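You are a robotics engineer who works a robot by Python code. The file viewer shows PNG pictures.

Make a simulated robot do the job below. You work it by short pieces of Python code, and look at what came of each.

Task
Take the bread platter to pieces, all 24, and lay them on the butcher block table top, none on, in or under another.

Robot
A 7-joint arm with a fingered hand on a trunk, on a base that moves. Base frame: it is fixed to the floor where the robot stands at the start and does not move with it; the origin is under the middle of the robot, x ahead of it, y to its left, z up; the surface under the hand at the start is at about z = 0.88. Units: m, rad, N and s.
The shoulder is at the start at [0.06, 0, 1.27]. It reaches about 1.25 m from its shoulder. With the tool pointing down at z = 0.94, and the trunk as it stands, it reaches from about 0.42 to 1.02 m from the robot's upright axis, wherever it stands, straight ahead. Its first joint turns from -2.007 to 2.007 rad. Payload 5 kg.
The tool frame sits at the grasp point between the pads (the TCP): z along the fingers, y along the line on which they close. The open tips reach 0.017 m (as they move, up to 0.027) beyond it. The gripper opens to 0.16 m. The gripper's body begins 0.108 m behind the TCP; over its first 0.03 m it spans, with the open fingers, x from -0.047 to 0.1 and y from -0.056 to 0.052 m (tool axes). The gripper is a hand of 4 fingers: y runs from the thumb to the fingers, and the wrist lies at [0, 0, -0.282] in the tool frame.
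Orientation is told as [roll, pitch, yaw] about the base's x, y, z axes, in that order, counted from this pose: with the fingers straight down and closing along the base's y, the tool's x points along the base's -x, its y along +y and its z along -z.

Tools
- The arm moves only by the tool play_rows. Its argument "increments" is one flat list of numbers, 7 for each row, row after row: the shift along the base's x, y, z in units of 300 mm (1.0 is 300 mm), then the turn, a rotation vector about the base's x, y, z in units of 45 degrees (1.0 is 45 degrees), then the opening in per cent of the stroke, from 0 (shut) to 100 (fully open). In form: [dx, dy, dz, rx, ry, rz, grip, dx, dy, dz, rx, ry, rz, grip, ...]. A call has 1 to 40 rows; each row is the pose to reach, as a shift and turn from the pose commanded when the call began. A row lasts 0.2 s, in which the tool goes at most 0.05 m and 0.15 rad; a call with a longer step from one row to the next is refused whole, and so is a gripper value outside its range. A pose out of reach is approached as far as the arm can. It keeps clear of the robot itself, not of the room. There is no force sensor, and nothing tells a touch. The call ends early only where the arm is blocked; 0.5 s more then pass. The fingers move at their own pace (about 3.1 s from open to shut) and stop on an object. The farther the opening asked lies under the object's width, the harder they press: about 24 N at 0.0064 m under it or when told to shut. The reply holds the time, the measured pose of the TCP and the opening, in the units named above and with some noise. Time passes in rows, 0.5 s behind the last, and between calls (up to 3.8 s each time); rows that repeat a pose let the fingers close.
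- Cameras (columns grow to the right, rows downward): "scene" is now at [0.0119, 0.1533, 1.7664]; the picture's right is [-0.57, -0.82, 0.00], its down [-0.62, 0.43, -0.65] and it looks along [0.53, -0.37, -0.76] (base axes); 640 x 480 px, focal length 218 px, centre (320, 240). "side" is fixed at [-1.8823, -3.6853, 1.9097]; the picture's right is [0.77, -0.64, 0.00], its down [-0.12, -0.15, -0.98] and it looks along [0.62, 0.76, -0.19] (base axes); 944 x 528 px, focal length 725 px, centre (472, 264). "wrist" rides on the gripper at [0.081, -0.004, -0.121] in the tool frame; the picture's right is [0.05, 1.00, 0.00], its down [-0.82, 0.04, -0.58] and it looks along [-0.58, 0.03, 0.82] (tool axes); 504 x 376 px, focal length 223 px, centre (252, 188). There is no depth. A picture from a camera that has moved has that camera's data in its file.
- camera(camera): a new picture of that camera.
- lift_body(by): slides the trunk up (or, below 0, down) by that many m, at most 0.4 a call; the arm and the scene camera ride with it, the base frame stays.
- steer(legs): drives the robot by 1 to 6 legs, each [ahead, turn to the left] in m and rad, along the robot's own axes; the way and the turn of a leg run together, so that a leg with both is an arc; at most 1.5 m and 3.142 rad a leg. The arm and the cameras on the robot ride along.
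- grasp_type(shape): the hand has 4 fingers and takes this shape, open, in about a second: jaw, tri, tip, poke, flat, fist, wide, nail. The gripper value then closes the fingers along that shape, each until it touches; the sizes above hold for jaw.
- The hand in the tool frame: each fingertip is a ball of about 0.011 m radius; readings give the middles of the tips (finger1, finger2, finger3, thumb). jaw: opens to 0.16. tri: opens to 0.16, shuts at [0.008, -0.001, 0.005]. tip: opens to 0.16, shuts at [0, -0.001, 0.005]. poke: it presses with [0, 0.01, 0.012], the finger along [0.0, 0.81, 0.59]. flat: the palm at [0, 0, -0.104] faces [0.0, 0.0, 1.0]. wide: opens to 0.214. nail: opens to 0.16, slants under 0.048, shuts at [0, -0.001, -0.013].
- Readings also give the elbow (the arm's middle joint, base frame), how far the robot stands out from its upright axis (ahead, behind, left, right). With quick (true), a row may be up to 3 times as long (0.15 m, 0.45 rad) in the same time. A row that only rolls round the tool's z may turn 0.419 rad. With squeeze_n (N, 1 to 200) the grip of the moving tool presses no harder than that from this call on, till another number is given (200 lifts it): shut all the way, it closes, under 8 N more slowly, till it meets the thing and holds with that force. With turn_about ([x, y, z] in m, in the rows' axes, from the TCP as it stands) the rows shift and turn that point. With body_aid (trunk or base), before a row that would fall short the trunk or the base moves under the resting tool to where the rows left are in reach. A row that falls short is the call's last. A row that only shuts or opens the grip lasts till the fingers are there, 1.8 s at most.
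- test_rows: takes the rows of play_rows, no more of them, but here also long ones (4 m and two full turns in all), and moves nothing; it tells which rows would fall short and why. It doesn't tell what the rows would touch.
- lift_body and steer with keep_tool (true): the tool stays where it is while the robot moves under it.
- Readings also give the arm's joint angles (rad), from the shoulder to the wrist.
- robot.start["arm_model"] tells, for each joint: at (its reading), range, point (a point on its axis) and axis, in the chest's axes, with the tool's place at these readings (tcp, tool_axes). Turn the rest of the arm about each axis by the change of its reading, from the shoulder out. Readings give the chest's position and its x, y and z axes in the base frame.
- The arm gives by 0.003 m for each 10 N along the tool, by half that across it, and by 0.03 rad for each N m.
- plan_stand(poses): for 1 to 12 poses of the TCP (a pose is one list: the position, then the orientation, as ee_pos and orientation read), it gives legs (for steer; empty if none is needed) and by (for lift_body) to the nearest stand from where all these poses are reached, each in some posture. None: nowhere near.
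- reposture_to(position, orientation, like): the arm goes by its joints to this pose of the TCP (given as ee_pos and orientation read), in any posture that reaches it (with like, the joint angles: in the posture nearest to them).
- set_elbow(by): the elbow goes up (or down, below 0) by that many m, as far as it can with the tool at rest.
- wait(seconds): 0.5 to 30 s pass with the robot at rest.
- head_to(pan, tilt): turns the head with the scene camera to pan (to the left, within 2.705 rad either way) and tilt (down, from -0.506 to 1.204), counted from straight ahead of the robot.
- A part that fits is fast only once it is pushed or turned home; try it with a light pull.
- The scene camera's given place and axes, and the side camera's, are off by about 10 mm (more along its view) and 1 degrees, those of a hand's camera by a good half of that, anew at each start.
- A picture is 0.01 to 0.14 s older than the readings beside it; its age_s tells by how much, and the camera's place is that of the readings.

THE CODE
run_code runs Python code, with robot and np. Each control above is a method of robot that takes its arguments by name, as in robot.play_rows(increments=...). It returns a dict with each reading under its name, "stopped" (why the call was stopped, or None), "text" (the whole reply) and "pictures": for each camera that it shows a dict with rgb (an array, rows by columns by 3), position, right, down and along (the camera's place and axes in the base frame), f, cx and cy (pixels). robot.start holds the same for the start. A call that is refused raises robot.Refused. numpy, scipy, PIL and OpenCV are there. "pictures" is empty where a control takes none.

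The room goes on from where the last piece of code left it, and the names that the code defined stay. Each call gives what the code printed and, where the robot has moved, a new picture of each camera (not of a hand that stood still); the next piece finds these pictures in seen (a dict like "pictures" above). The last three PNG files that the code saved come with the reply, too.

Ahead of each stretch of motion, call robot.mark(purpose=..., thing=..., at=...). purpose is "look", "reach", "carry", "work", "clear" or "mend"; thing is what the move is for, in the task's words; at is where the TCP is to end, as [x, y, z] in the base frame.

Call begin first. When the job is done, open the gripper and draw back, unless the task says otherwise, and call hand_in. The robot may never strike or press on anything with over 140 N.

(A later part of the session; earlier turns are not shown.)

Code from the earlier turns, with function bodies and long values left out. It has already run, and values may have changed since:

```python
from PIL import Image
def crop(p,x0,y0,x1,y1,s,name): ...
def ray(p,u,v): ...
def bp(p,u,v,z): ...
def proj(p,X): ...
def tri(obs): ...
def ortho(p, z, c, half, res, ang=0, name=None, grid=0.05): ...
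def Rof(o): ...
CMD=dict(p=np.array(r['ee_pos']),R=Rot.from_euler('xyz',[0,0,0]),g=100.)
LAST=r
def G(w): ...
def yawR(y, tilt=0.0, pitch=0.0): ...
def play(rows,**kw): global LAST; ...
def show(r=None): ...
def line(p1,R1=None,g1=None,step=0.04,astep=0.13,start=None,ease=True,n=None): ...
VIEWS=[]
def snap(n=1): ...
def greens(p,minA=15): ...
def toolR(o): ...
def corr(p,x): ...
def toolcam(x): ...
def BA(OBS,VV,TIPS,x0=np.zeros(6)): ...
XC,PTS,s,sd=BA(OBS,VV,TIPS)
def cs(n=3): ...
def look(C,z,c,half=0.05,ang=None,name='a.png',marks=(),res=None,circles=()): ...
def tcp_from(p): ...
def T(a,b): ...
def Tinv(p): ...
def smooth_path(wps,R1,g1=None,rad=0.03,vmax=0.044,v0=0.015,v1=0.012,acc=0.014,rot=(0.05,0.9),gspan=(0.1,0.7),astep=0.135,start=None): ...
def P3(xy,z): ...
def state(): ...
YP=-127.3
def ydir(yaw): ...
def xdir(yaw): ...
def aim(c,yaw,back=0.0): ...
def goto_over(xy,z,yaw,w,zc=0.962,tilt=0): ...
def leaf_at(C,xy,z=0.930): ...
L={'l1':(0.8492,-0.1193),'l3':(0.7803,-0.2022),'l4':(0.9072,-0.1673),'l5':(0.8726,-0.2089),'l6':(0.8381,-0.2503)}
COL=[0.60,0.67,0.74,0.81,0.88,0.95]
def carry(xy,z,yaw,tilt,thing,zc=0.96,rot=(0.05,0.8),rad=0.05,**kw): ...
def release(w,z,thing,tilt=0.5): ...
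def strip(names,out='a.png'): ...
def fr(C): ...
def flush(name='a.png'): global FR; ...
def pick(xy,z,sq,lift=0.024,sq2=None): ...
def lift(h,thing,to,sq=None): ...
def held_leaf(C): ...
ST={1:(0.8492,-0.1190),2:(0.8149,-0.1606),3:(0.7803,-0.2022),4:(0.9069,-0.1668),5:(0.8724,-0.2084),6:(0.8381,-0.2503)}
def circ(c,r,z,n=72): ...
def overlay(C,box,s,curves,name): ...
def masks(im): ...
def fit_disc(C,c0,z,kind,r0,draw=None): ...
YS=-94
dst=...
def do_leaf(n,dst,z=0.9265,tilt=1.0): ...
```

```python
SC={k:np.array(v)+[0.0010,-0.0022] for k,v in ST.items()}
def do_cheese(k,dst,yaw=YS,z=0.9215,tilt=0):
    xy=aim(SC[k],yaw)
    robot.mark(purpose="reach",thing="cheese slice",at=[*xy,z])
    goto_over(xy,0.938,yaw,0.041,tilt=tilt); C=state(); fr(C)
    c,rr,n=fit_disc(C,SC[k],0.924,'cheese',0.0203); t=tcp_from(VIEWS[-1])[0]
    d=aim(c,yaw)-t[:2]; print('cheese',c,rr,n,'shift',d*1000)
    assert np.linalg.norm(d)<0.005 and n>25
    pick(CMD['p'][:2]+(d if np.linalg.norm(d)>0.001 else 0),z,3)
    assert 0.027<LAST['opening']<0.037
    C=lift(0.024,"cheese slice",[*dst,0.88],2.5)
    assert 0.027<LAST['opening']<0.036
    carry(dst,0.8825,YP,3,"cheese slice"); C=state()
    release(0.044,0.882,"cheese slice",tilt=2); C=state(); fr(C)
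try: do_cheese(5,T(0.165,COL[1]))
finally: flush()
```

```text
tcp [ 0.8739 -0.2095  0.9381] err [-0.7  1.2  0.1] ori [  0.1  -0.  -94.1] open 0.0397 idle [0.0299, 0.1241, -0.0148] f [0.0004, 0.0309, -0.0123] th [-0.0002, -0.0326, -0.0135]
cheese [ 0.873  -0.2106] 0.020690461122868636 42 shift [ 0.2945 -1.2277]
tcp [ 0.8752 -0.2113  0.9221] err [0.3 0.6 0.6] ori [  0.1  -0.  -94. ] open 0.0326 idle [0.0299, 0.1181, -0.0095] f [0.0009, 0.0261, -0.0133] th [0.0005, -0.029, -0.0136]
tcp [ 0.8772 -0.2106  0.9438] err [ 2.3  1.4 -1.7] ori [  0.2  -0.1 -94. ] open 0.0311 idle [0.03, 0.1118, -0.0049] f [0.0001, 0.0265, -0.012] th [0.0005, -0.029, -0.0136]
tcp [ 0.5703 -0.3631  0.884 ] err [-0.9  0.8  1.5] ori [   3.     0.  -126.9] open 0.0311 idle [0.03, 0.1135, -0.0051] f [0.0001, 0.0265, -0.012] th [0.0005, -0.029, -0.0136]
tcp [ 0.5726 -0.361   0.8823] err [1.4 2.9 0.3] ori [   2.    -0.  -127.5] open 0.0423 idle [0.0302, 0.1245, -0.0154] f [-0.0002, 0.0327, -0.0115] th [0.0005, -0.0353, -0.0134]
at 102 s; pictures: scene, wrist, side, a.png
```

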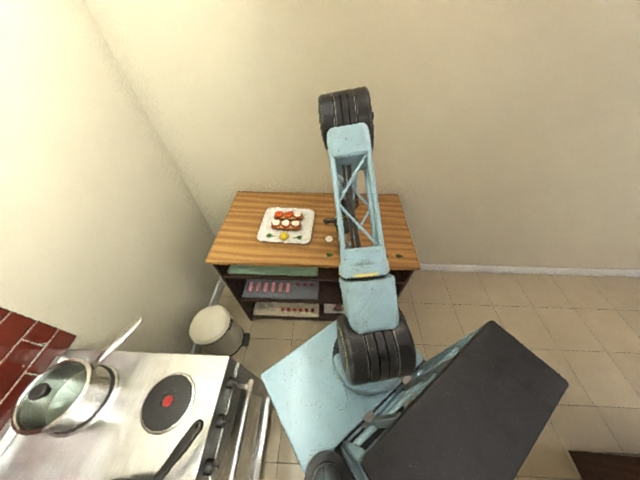

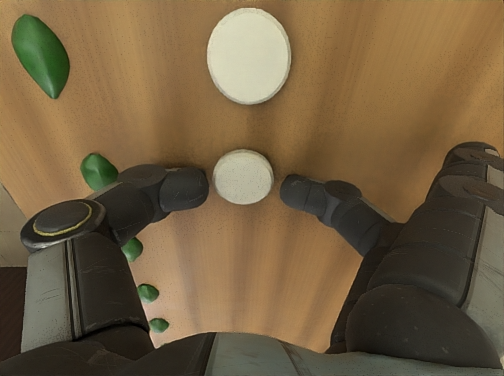

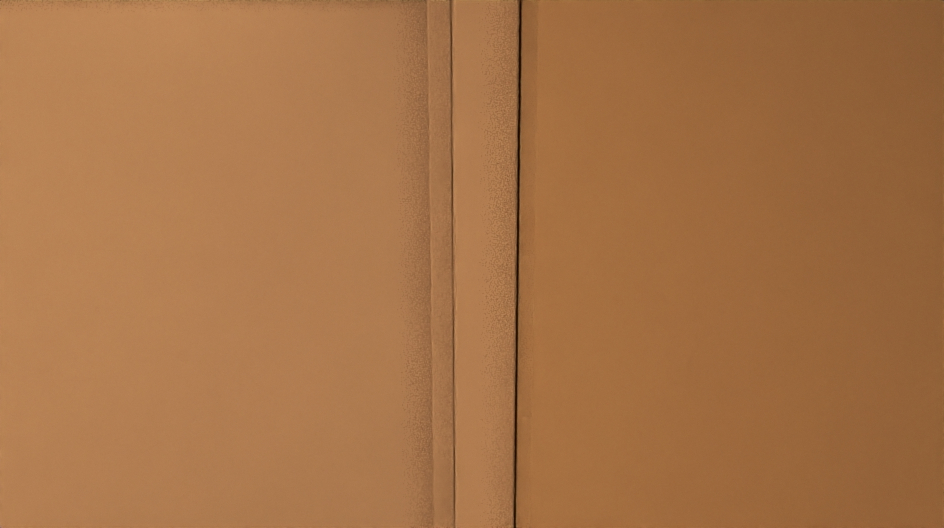

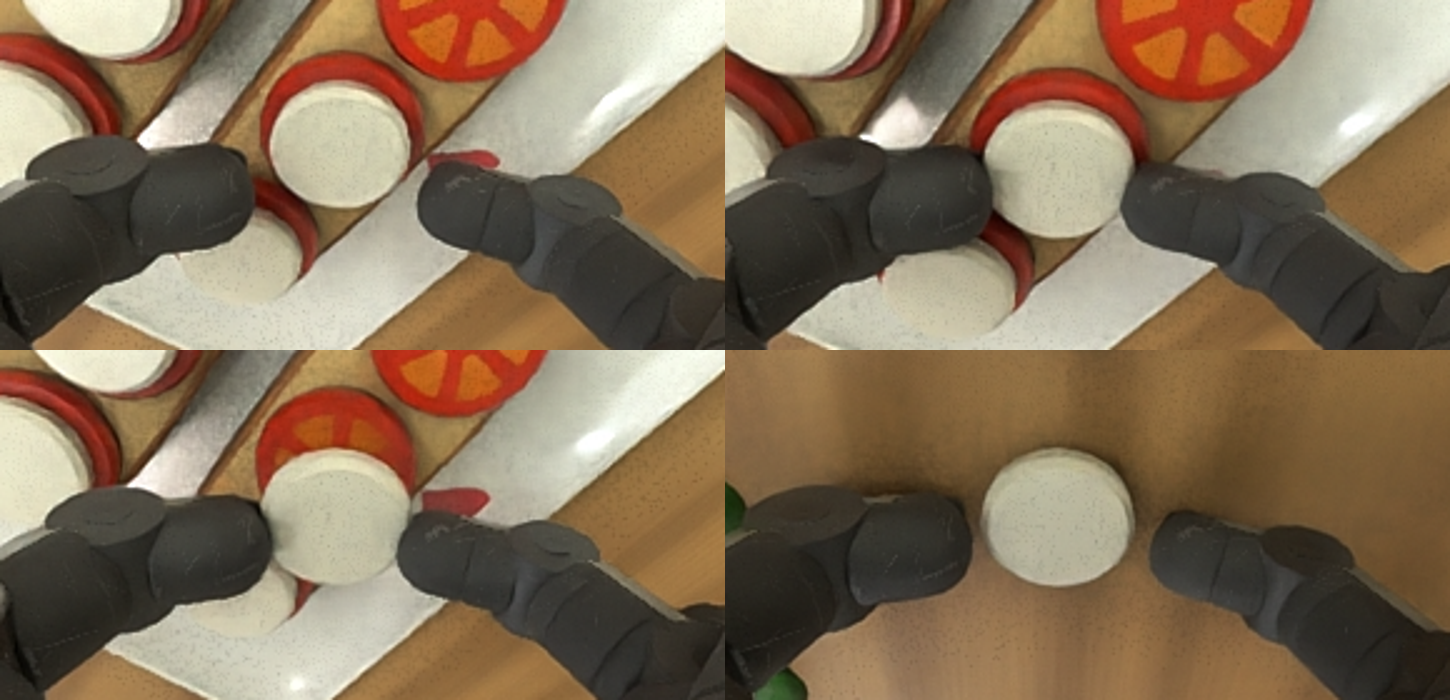

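```python
def do_cheese(k,dst,yaw=YS,z=0.9212,tilt=0):
    xy=aim(SC[k],yaw)
    robot.mark(purpose="reach",thing="cheese slice",at=[*xy,z])
    goto_over(xy,0.938,yaw,0.041,tilt=tilt); C=state(); fr(C)
    c,rr,n=fit_disc(C,SC[k],0.924,'cheese',0.0203); t=tcp_from(VIEWS[-1])[0]
    d=aim(c,yaw)-t[:2]; print('cheese',c,rr,n,'shift',d*1000)
    assert np.linalg.norm(d)<0.005 and n>25
    pick(CMD['p'][:2]+(d if np.linalg.norm(d)>0.001 else 0),z,3)
    assert 0.027<LAST['opening']<0.037
    C=lift(0.024,"cheese slice",[*dst,0.88],2.5)
    assert 0.027<LAST['opening']<0.036
    carry(dst,0.8828,YP,3,"cheese slice"); C=state()
    release(0.044,0.8828,"cheese slice",tilt=3); C=state(); fr(C)
def release(w,z,thing,tilt=0.5):
    p=CMD['p'].copy(); yaw=np.degrees(CMD['R'].as_euler('xyz')[2]); t0=np.degrees(CMD['R'].as_euler('xyz')[0])
    robot.mark(purpose="clear",thing=thing,at=[p[0],p[1],z])
    rows=[(p,CMD['R'],G(w))]
    if abs(z-p[2])>1e-4 or abs(tilt-t0)>0.1: rows.append((P3(p,z),yawR(yaw,tilt),G(w)))
    return play(rows)
try:
    do_cheese(6,T(0.165,COL[2]))
    do_cheese(1,T(0.165,COL[3]))
finally: flush()
```

```text
tcp [ 0.8406 -0.2535  0.9386] err [ 0.3 -1.   0.6] ori [  0.   0. -94.] open 0.0415 idle [0.0302, 0.1245, -0.0154] f [-0.0011, 0.0311, -0.0112] th [-0.0006, -0.0341, -0.0134]
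cheese [ 0.8383 -0.2537] 0.020579891694444314 45 shift [-1.1763 -0.2738]
tcp [ 0.8397 -0.2511  0.9221] err [0.6 1.7 0.9] ori [  0.2   0.1 -94. ] open 0.0326 idle [0.0298, 0.1174, -0.0094] f [-0.0004, 0.0245, -0.0122] th [0.0001, -0.0298, -0.014]
tcp [ 0.8393 -0.2525  0.9454] err [0.2 0.3 0.2] ori [  0.2   0.  -94. ] open 0.0308 idle [0.0292, 0.1134, -0.0045] f [-0.0004, 0.0245, -0.0122] th [0.0, -0.0284, -0.014]
tcp [ 0.5313 -0.4195  0.8833] err [2.4 0.2 0.5] ori [   3.     0.1 -127.3] open 0.0308 idle [0.0296, 0.1144, -0.0055] f [-0.0003, 0.0251, -0.0116] th [0.0, -0.0284, -0.014]
tcp [ 0.5314 -0.4196  0.8835] err [2.5 0.  0.7] ori [   3.1    0.1 -127.3] open 0.0414 idle [0.0302, 0.1215, -0.0129] f [-0.0004, 0.0324, -0.0111] th [0.0, -0.0349, -0.0144]
tcp [ 0.8506 -0.1203  0.9388] err [-0.8  0.9  0.8] ori [  0.2   0.2 -93.9] open 0.0408 idle [0.0297, 0.1251, -0.0149] f [-0.0008, 0.0311, -0.0111] th [-0.0002, -0.0346, -0.013]
cheese [ 0.8489 -0.1204] 0.020501885549152492 49 shift [-0.5096 -0.1938]
tcp [ 0.8522 -0.1199  0.9219] err [0.8 1.4 0.7] ori [  0.2   0.1 -93.8] open 0.0313 idle [0.0295, 0.1174, -0.0093] f [-0.0003, 0.0253, -0.0117] th [-0.0002, -0.0301, -0.0142]
tcp [ 0.8505 -0.1201  0.9454] err [-0.9  1.2  0.2] ori [  0.2   0.1 -93.9] open 0.0311 idle [0.03, 0.1122, -0.0054] f [-0.0001, 0.0264, -0.0121] th [0.0, -0.0289, -0.0137]
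tcp [ 0.488  -0.4763  0.8818] err [ 1.6 -0.9 -1. ] ori [   3.1   -0.2 -127.1] open 0.0319 idle [0.03, 0.1122, -0.0054] f [-0.0001, 0.0264, -0.0121] th [0.0, -0.0289, -0.0137]
tcp [ 0.4877 -0.4764  0.8813] err [ 1.3 -1.1 -1.5] ori [   3.2   -0.1 -127.1] open 0.0426 idle [0.0293, 0.1228, -0.0142] f [0.0002, 0.0327, -0.012] th [-0.0003, -0.0356, -0.0136]
at 123 s; pictures: scene, wrist, side, a.png
```

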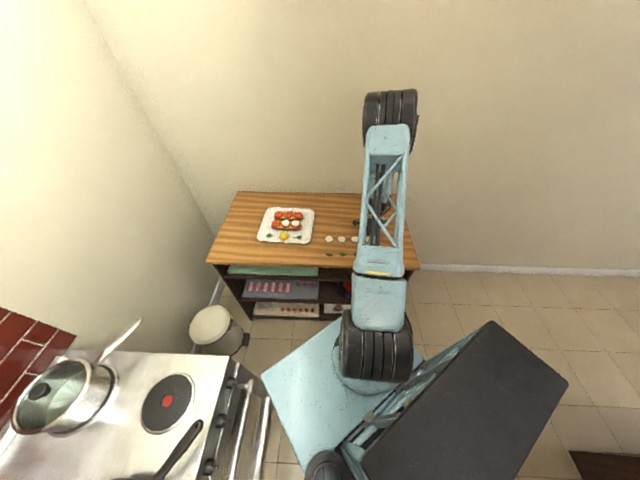

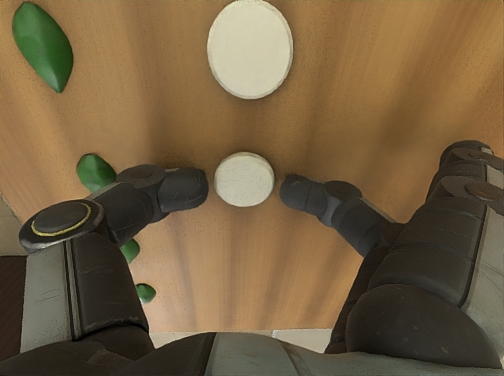

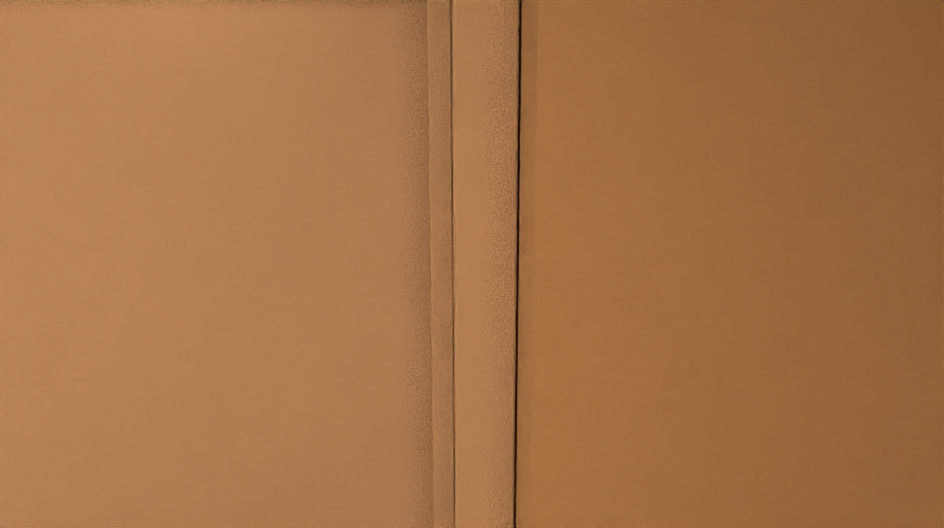

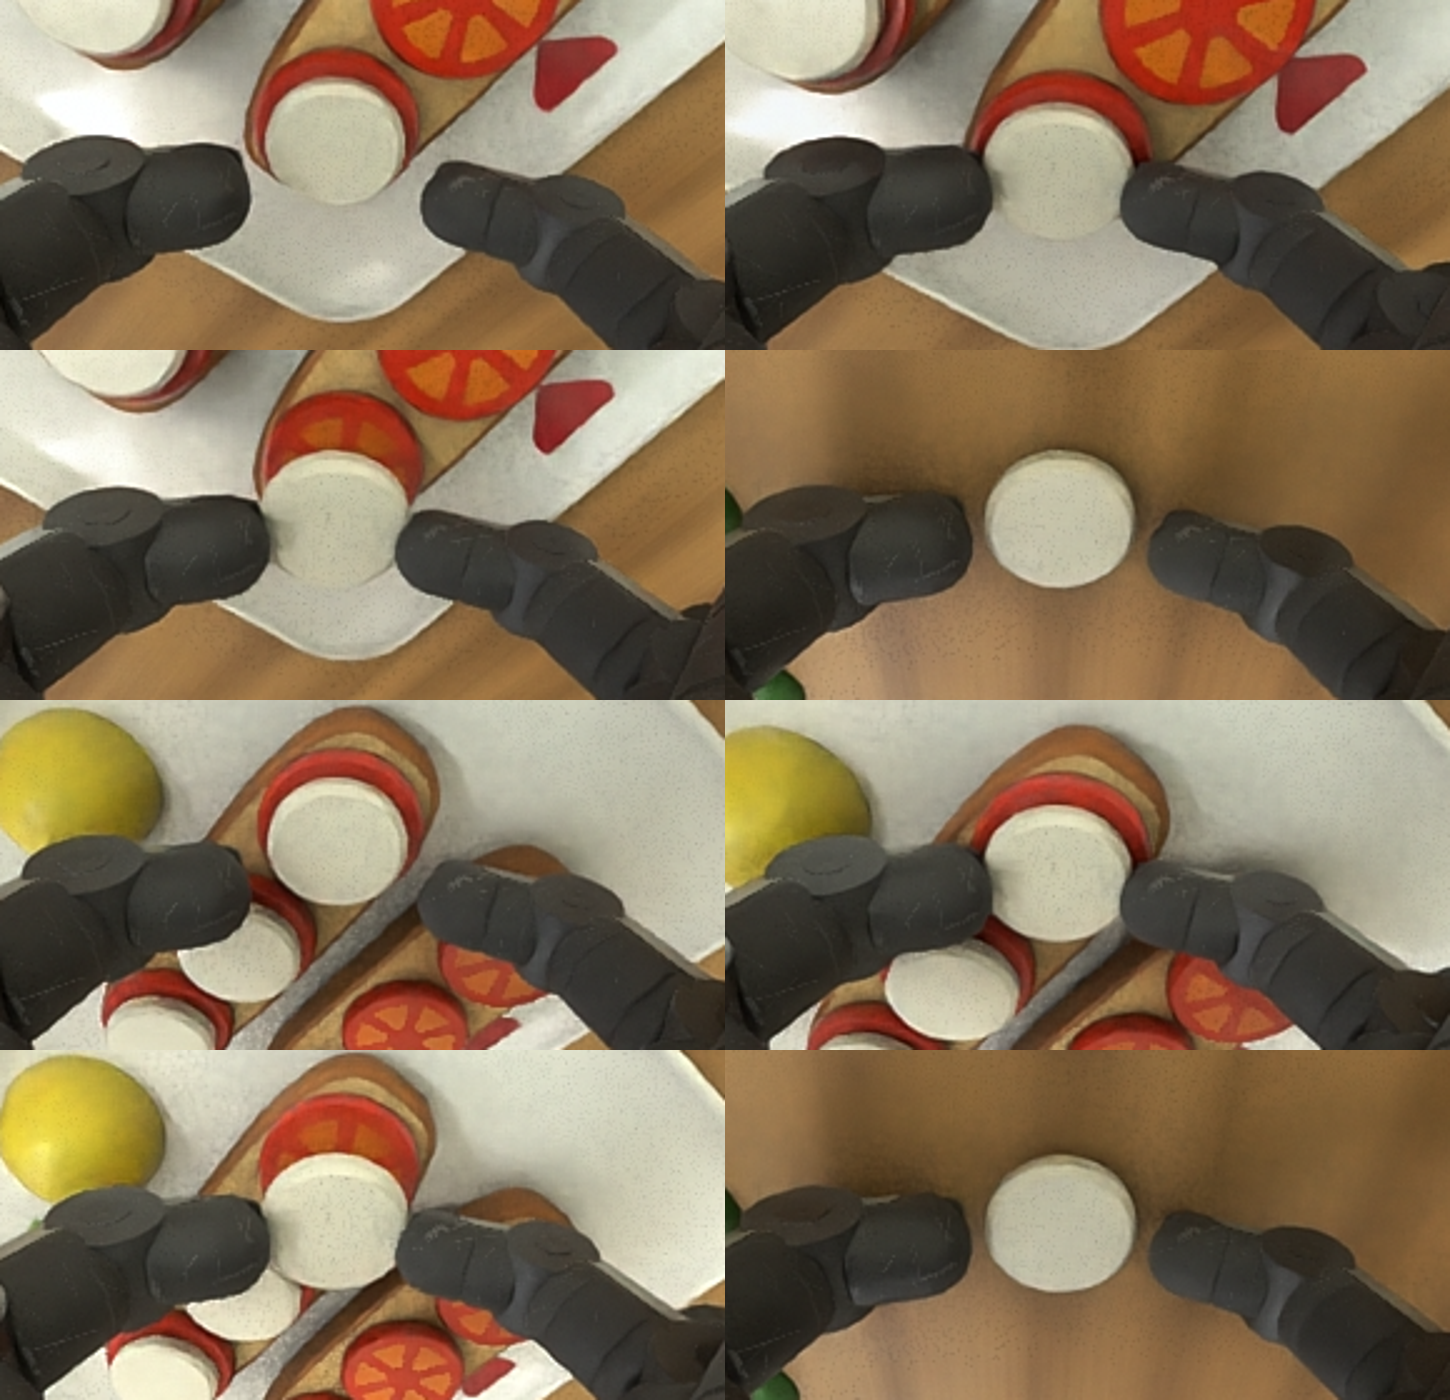

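```python
for i,V in enumerate(VIEWS):
    if i>33: print(i,V['ee'],np.round(np.degrees(V['ori']),0),V['open'])
def lemon_mask(im):
    f=im.astype(float);R_,G_,B_=f[...,0],f[...,1],f[...,2]
    return (G_>0.76*R_)&(G_<1.02*R_)&(B_<0.42*G_)&(R_>80)
ims=[]
for i in (0,1,2,3,7,34):
    C=corr(VIEWS[i],XC); ims.append(ortho(C,0.888,(0.762,-0.122),0.055,0.00025,np.radians(-39)))
Image.fromarray(np.vstack([np.hstack(ims[:3]),np.hstack(ims[3:])])).save('a.png')
ims=[]
for i in (0,19,34,35,54,56):
    C=corr(VIEWS[i],XC); ims.append(ortho(C,0.888,(0.92,-0.24),0.055,0.00025,np.radians(-39)))
Image.fromarray(np.vstack([np.hstack(ims[:3]),np.hstack(ims[3:])])).save('b.png')
```

```text
34 [ 0.9114 -0.1651  0.9372] [ -0.  -0. -94.] 0.0397
35 [ 0.9083 -0.169   0.9224] [ -0.  -0. -94.] 0.0318
36 [ 0.9077 -0.1695  0.9452] [ -0.  -0. -94.] 0.031
37 [ 0.6133 -0.3082  0.8815] [   3.    0. -127.] 0.0319
38 [ 0.6135 -0.309   0.8796] [   1.    0. -127.] 0.0476
39 [ 0.839  -0.2467  0.9387] [  1.  -0. -65.] 0.0222
40 [ 0.8379 -0.2455  0.9278] [  1.  -0. -65.] 0.0164
41 [ 0.8394 -0.2457  0.9502] [  1.  -0. -65.] 0.0153
42 [ 0.3685 -0.4726  0.881 ] [   3.   -0. -127.] 0.0154
43 [ 0.3698 -0.4733  0.8794] [   1.    0. -127.] 0.0353
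44 [ 0.7823 -0.1985  0.94  ] [  1.   0. -65.] 0.0225
45 [ 0.781  -0.2012  0.9277] [  1.  -0. -65.] 0.0165
46 [ 0.7802 -0.2001  0.9511] [  1.  -0. -65.] 0.016
47 [ 0.3276 -0.5284  0.8792] [   3.    0. -127.] 0.015
48 [ 0.3264 -0.5283  0.88  ] [   1.   -0. -127.] 0.0319
49 [ 0.8741 -0.2086  0.9382] [  0.  -0. -94.] 0.0397
50 [ 0.8767 -0.2106  0.9204] [  0.  -0. -94.] 0.0326
51 [ 0.8749 -0.2111  0.9452] [  0.  -0. -94.] 0.0311
52 [ 0.5708 -0.3616  0.8835] [   3.    0. -127.] 0.0311
53 [ 0.5722 -0.3622  0.8823] [   2.   -0. -127.] 0.0423
54 [ 0.841  -0.2526  0.9372] [  0.  -0. -94.] 0.0415
55 [ 0.8395 -0.2515  0.9203] [  0.   0. -94.] 0.0326
56 [ 0.8379 -0.2518  0.9449] [  0.   0. -94.] 0.0308
57 [ 0.5287 -0.4199  0.8812] [   3.    0. -127.] 0.0308
58 [ 0.5288 -0.42    0.8815] [   3.   -0. -127.] 0.0414
59 [ 0.8513 -0.1214  0.9373] [  0.   0. -94.] 0.0408
60 [ 0.8514 -0.12    0.9224] [  0.   0. -94.] 0.0313
61 [ 0.8519 -0.1194  0.9436] [  0.   0. -94.] 0.0311
62 [ 0.4867 -0.4752  0.8814] [   3.   -0. -127.] 0.0319
63 [ 0.4871 -0.4763  0.882 ] [   3.   -0. -127.] 0.0426
at 123 s; pictures: a.png, b.png
```

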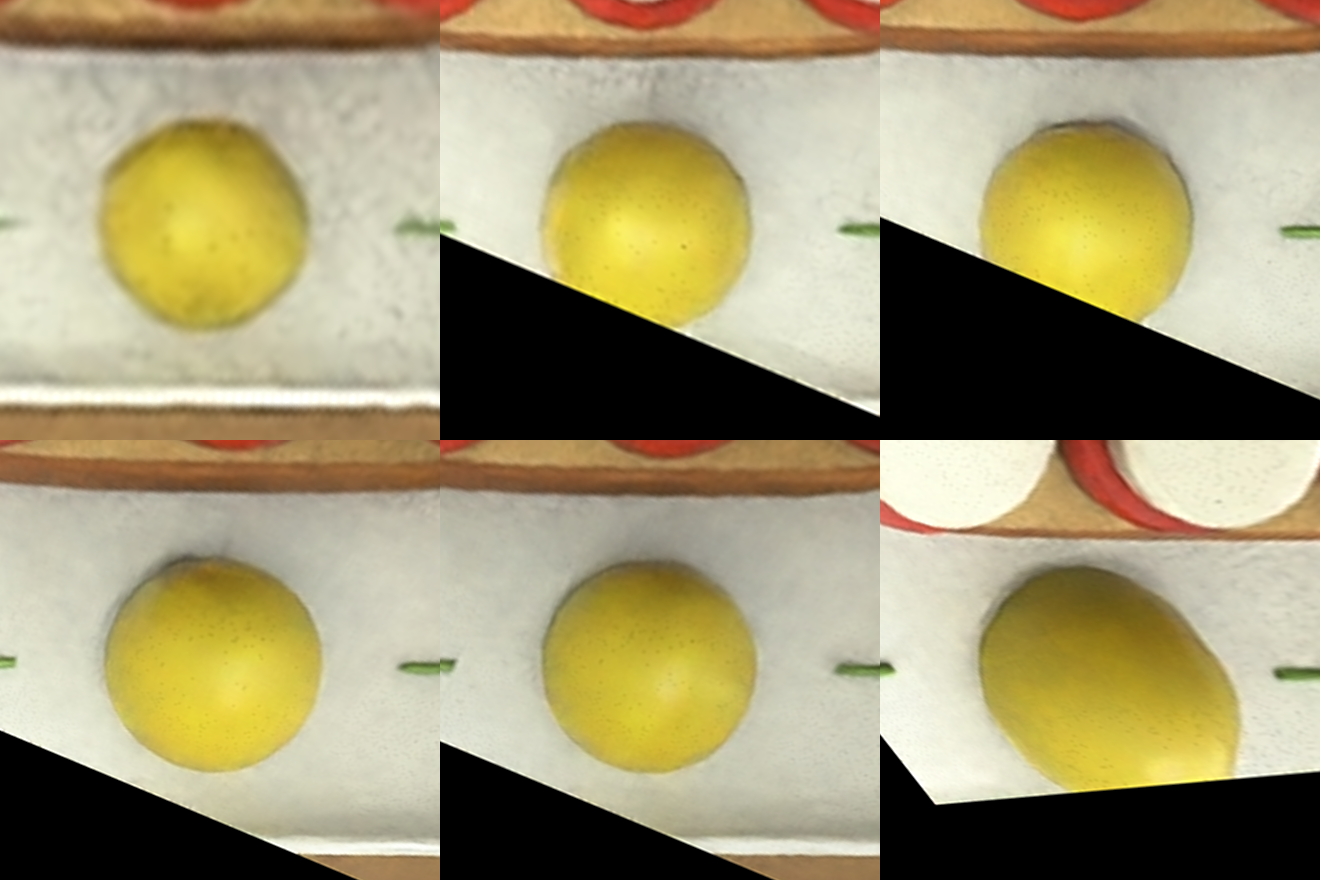

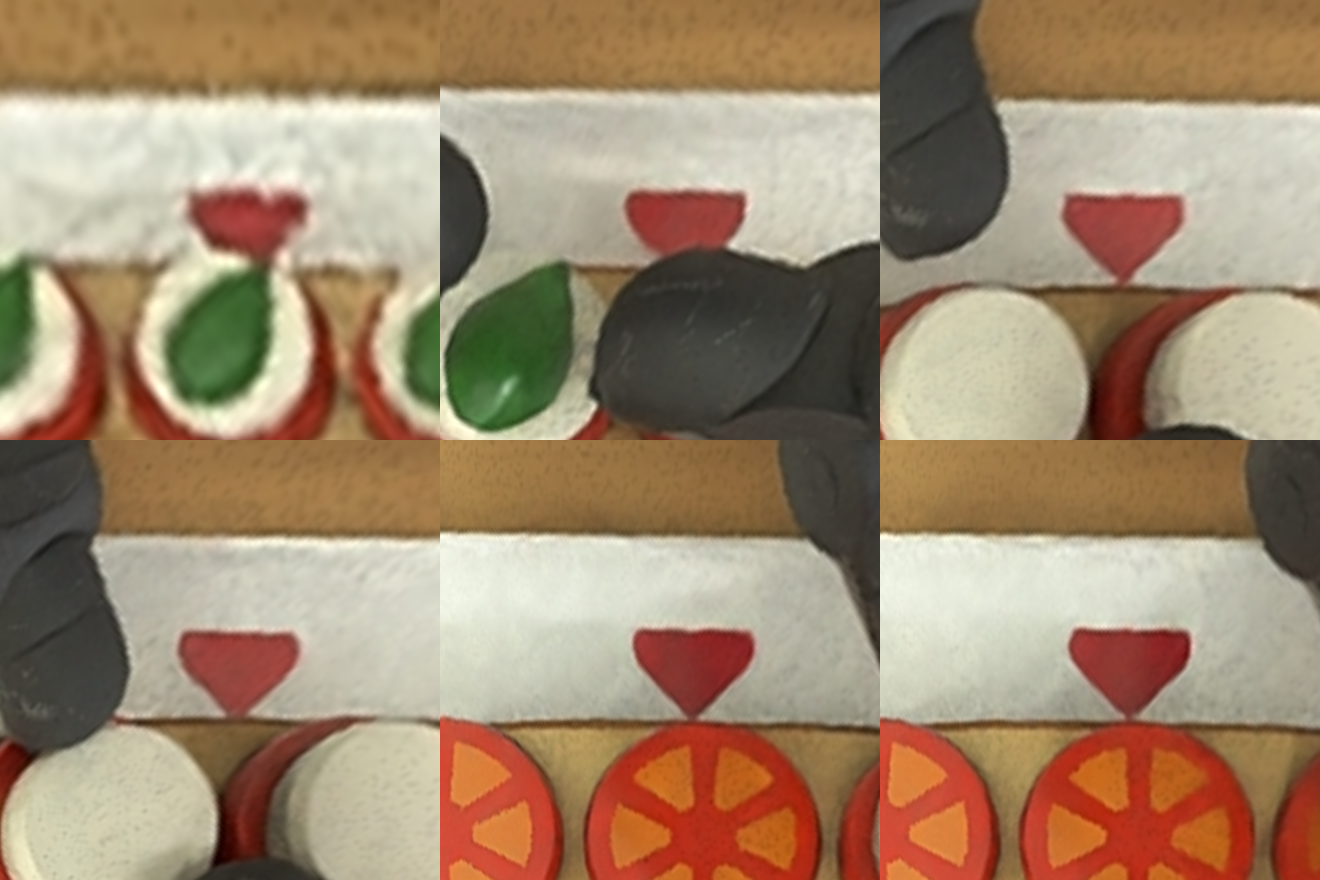

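```python
try:
    do_cheese(2,T(0.165,COL[4]),tilt=0.7)
finally: flush()
for i in (54,56,61,-4,-2):
    C=corr(VIEWS[i],XC);o=[]
    for k in (1,2,4,5,6):
        try:
            a=fit_disc(C,SC[k],0.915,'tomato',0.024)
            if a[2]>45:o.append((k,np.round((a[0]-SC[k])*1000,1),round(a[1]*1000,1),a[2]))
        except Exception as e: pass
    print(i,o)
```

```text
tcp [ 0.8182 -0.1631  0.9381] err [ 1.1 -0.2  0.1] ori [  0.7  -0.3 -94.1] open 0.042 idle [0.0302, 0.1243, -0.0146] f [0.0003, 0.0323, -0.0111] th [-0.0001, -0.0344, -0.0148]
cheese [ 0.8162 -0.1627] 0.020580374096112748 49 shift [-0.7219  0.29  ]
tcp [ 0.818  -0.1618  0.9207] err [ 0.9  1.1 -0.5] ori [  0.8  -0.1 -94.2] open 0.033 idle [0.0298, 0.1167, -0.0081] f [0.0, 0.0263, -0.0121] th [-0.0001, -0.0303, -0.0134]
tcp [ 0.8179 -0.162   0.9444] err [ 0.8  0.8 -0.8] ori [  0.8  -0.2 -94.1] open 0.0316 idle [0.0297, 0.1135, -0.0052] f [0.0, 0.0263, -0.0121] th [0.0003, -0.0285, -0.0137]
tcp [ 0.4432 -0.5288  0.8826] err [-0.8  2.2 -0.2] ori [   3.     0.  -127.1] open 0.032 idle [0.0302, 0.1139, -0.0058] f [0.0, 0.0263, -0.0121] th [0.0003, -0.0285, -0.0137]
tcp [ 0.4434 -0.5288  0.8824] err [-0.5  2.2 -0.4] ori [   3.     0.  -127.1] open 0.0423 idle [0.0302, 0.123, -0.0133] f [-0.0004, 0.0322, -0.012] th [0.0001, -0.0332, -0.0139]
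54 [(2, array([-0.7, -1.2]), np.float64(24.8), 46), (4, array([ 0.4, -1.3]), np.float64(25.3), 53), (5, array([-0.1, -2.1]), np.float64(24.9), 78), (6, array([-0.9, -1.3]), np.float64(24.8), 52)]
56 [(4, array([ 1. , -0.6]), np.float64(25.2), 51), (5, array([ 0.5, -1.5]), np.float64(24.9), 76), (6, array([-0.3, -0.5]), np.float64(24.6), 47)]
61 [(1, array([-1.4,  0.2]), np.float64(24.9), 55), (5, array([-1.1, -1.6]), np.float64(26.3), 65), (6, array([-1.9, -0.9]), np.float64(26.5), 85)]
-4 [(1, array([0.3, 0.1]), np.float64(25.0), 82), (4, array([-0.5, -1. ]), np.float64(26.4), 68), (6, array([-0.7,  0.2]), np.float64(26.1), 82)]
-2 []
at 135 s; pictures: scene, wrist, side, a.png
```

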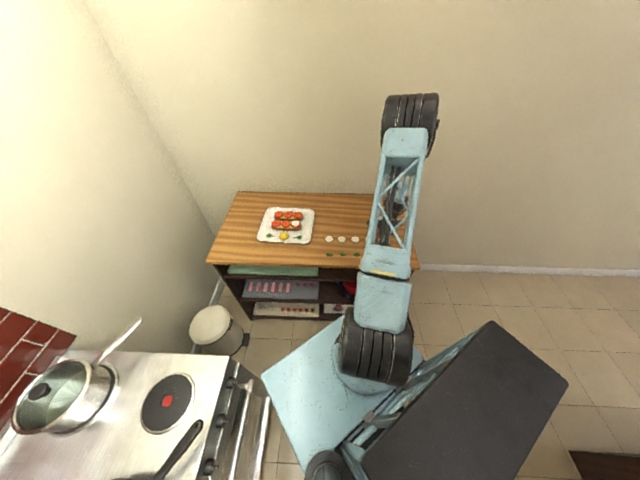

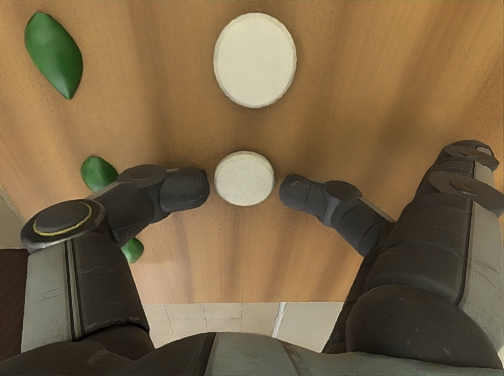

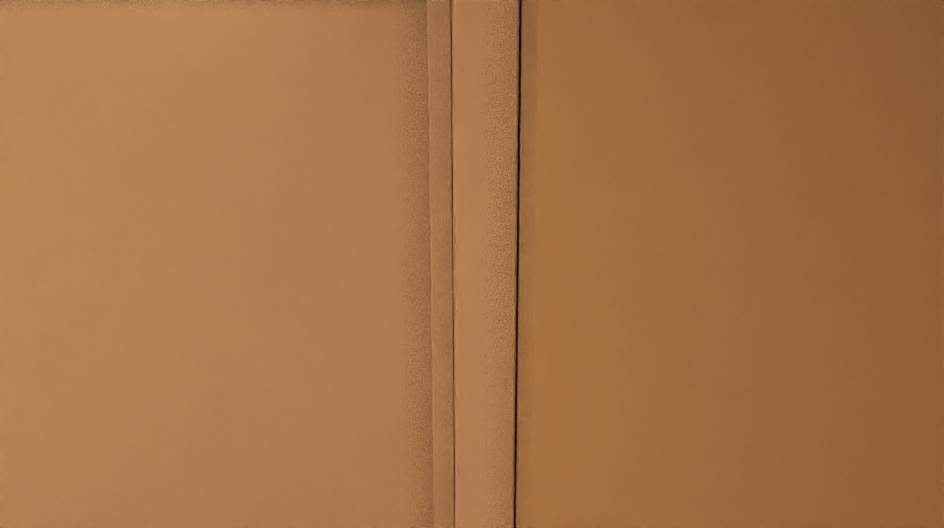

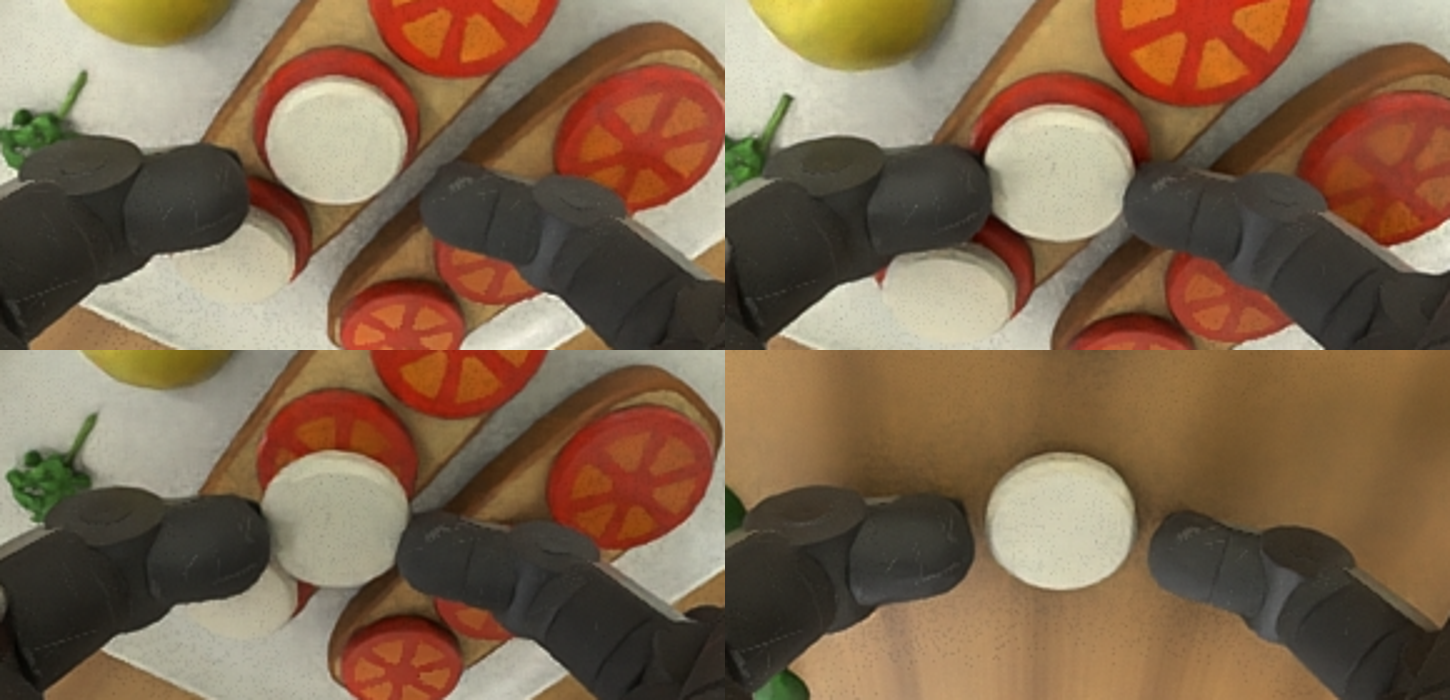

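```python
def tomato_pick(k,dst,yaw=YS,z=0.9132,tilt=0):
    xy=aim(SC[k],yaw)
    robot.mark(purpose="reach",thing="tomato slice",at=[*xy,z])
    goto_over(xy,0.930,yaw,0.048,tilt=tilt,zc=0.955); C=state(); fr(C)
    c,rr,n=fit_disc(C,SC[k],0.915,'tomato',0.0248); t=tcp_from(VIEWS[-1])[0]
    d=aim(c,yaw)-t[:2]; print('tomato',c,rr,n,'shift',d*1000)
    assert np.linalg.norm(d)<0.005 and n>25
    pick(CMD['p'][:2]+(d if np.linalg.norm(d)>0.001 else 0),z,3)
    assert 0.036<LAST['opening']<0.046
    C=lift(0.024,"tomato slice",[*dst,0.88],2.5)
    assert 0.036<LAST['opening']<0.045
dst=T(0.27,COL[0])
try: tomato_pick(4,dst)
finally: flush()
```

```text
tcp [ 0.9106 -0.1691  0.9299] err [ 1.5 -0.1 -0.1] ori [ -0.    0.2 -93.9] open 0.048 idle [0.0302, 0.123, -0.0133] f [-0.0001, 0.0335, -0.0124] th [-0.0002, -0.0368, -0.0137]
tomato [ 0.9084 -0.1692] 0.025260795929611796 82 shift [-0.9697 -0.1548]
tcp [ 0.9101 -0.1689  0.9128] err [ 1.   0.2 -0.4] ori [ -0.    0.2 -93.9] open 0.0395 idle [0.0303, 0.1106, -0.0038] f [-0.0001, 0.0298, -0.0121] th [0.0004, -0.0347, -0.0141]
tcp [ 0.9097 -0.1683  0.9368] err [ 0.6  0.8 -0.4] ori [  0.    0.1 -94. ] open 0.0391 idle [0.0298, 0.112, -0.0047] f [0.0001, 0.0291, -0.0121] th [-0.0001, -0.0337, -0.0132]
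at 143 s; pictures: scene, wrist, side, a.png
```

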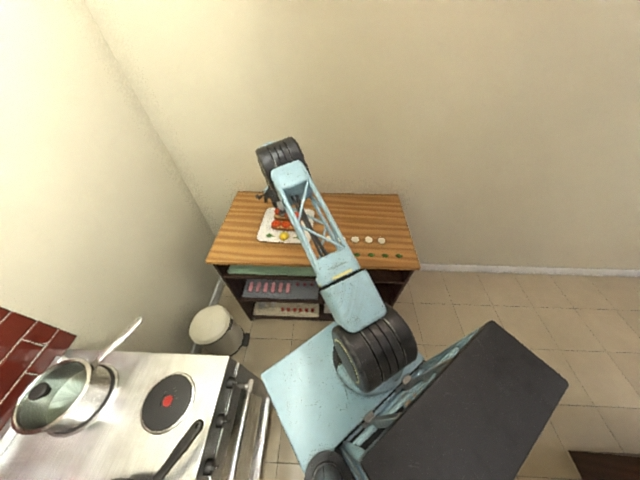

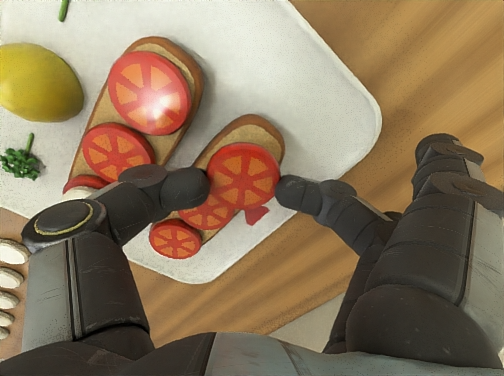

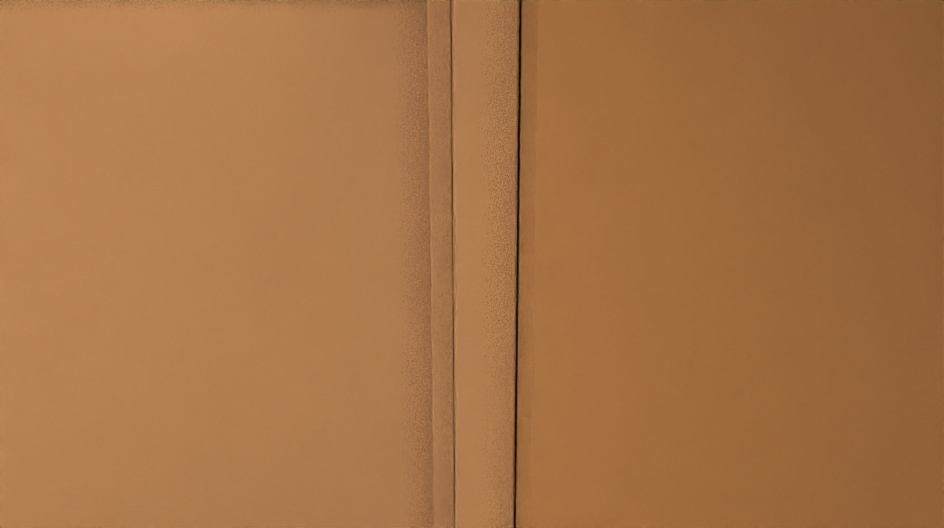

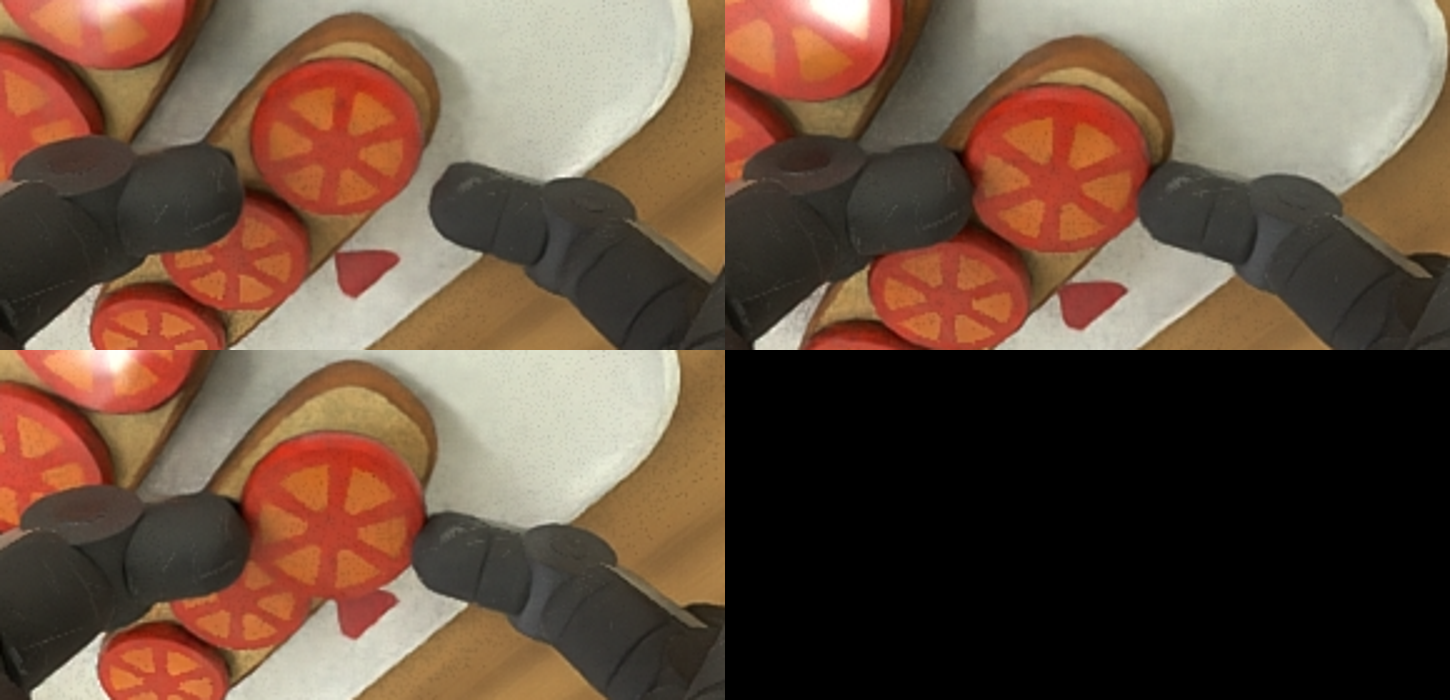

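```python
def tomato_place(dst,z=0.8825):
    carry(dst,z,YP,3,"tomato slice",zc=0.955); C=state()
    release(0.049,z,"tomato slice",tilt=3); C=state(); fr(C)
try:
    tomato_place(dst)
finally: flush()
```

```text
tcp [ 0.6975 -0.3726  0.8827] err [ 0.3 -0.7  0.2] ori [   2.8    0.1 -127.3] open 0.0396 idle [0.0299, 0.1127, -0.0055] f [-0.0004, 0.0297, -0.0121] th [0.0, -0.0341, -0.0144]
tcp [ 0.6975 -0.3727  0.8822] err [ 0.3 -0.8 -0.3] ori [   2.8    0.1 -127.3] open 0.0491 idle [0.0298, 0.1173, -0.0083] f [-0.0006, 0.0354, -0.0107] th [0.0002, -0.038, -0.0134]
at 147 s; pictures: scene, wrist, side, a.png
```

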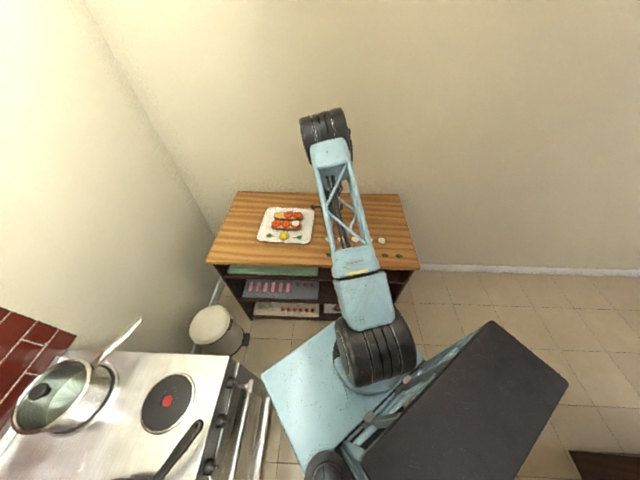

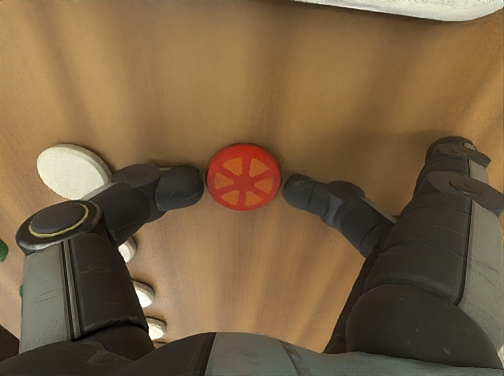

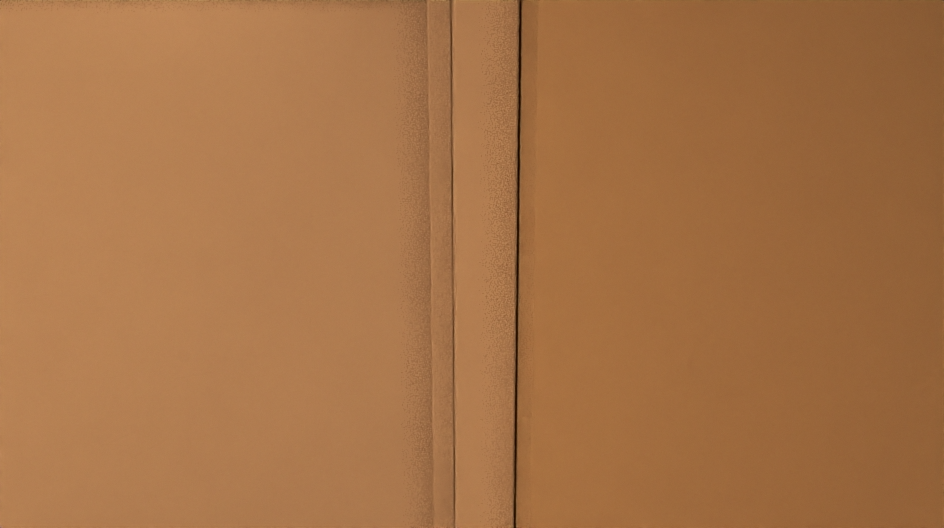

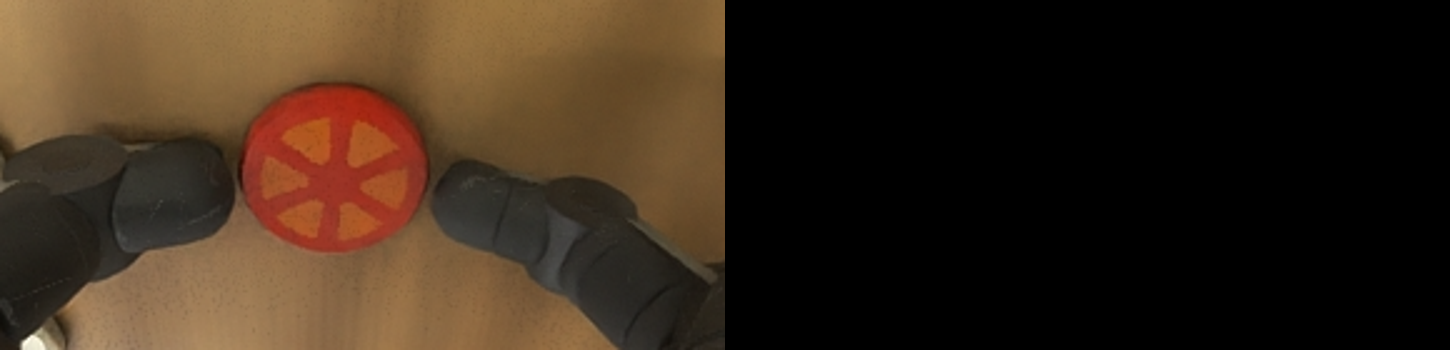

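```python
try:
    do_cheese(3,T(0.165,COL[5]),tilt=0.7)
    dst=T(0.27,COL[1]); tomato_pick(5,dst); tomato_place(dst,0.882)
finally: flush()
```

```text
tcp [ 0.7837 -0.204   0.9388] err [1.2 0.5 0.8] ori [  0.7   0.1 -94. ] open 0.0441 idle [0.03, 0.1236, -0.0138] f [0.0003, 0.0297, -0.0122] th [-0.0003, -0.0364, -0.0122]
cheese [ 0.7813 -0.2036] 0.020545778022336172 48 shift [-1.2016  0.3131]
tcp [ 0.7827 -0.2032  0.922 ] err [1.4 0.9 0.8] ori [  0.7   0.2 -94. ] open 0.0314 idle [0.0301, 0.1159, -0.0072] f [0.0001, 0.025, -0.0118] th [0.0006, -0.0286, -0.0141]
tcp [ 0.7818 -0.2037  0.9456] err [0.5 0.4 0.4] ori [  0.8   0.1 -94. ] open 0.0311 idle [0.0301, 0.1122, -0.0048] f [0.0001, 0.025, -0.0118] th [0.0006, -0.0286, -0.0141]
tcp [ 0.4023 -0.586   0.8815] err [ 0.7  0.7 -1.3] ori [   3.1   -0.2 -127.4] open 0.0311 idle [0.0304, 0.1137, -0.0058] f [0.0001, 0.025, -0.0118] th [0.0006, -0.0286, -0.0141]
tcp [ 0.4037 -0.5855  0.8815] err [ 2.1  1.2 -1.3] ori [   3.2   -0.2 -127.3] open 0.0419 idle [0.03, 0.122, -0.0122] f [0.0, 0.0319, -0.0113] th [0.0002, -0.0349, -0.0145]
tcp [ 0.8761 -0.2116  0.9317] err [ 1.5 -0.9  1.7] ori [ -0.2  -0.2 -94.1] open 0.0485 idle [0.03, 0.122, -0.0122] f [-0.0003, 0.0341, -0.0119] th [0.0, -0.036, -0.0138]
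tomato [ 0.8725 -0.2115] 0.025272140729176384 80 shift [-2.3923 -0.0358]
tcp [ 0.8732 -0.2111  0.9133] err [ 1.  -0.4  0.1] ori [ -0.1  -0.2 -94.2] open 0.0406 idle [0.0298, 0.117, -0.0089] f [0.0002, 0.0302, -0.0115] th [-0.0006, -0.0334, -0.0145]
tcp [ 0.8732 -0.2121  0.9375] err [ 1.  -1.4  0.3] ori [  0.   -0.2 -94.1] open 0.0397 idle [0.0303, 0.112, -0.005] f [0.0005, 0.0303, -0.0111] th [-0.0006, -0.0334, -0.0145]
tcp [ 0.6551 -0.4255  0.8834] err [0.3 2.1 1.4] ori [   2.9   -0.2 -127.1] open 0.0396 idle [0.0303, 0.112, -0.005] f [0.0005, 0.0303, -0.0111] th [-0.0006, -0.0334, -0.0145]
tcp [ 0.6545 -0.4266  0.882 ] err [-0.3  1.   0. ] ori [   3.    -0.2 -127. ] open 0.0497 idle [0.0305, 0.1228, -0.0134] f [-0.0005, 0.0367, -0.011] th [0.0018, -0.0366, -0.0127]
at 169 s; pictures: scene, wrist, side, a.png
```

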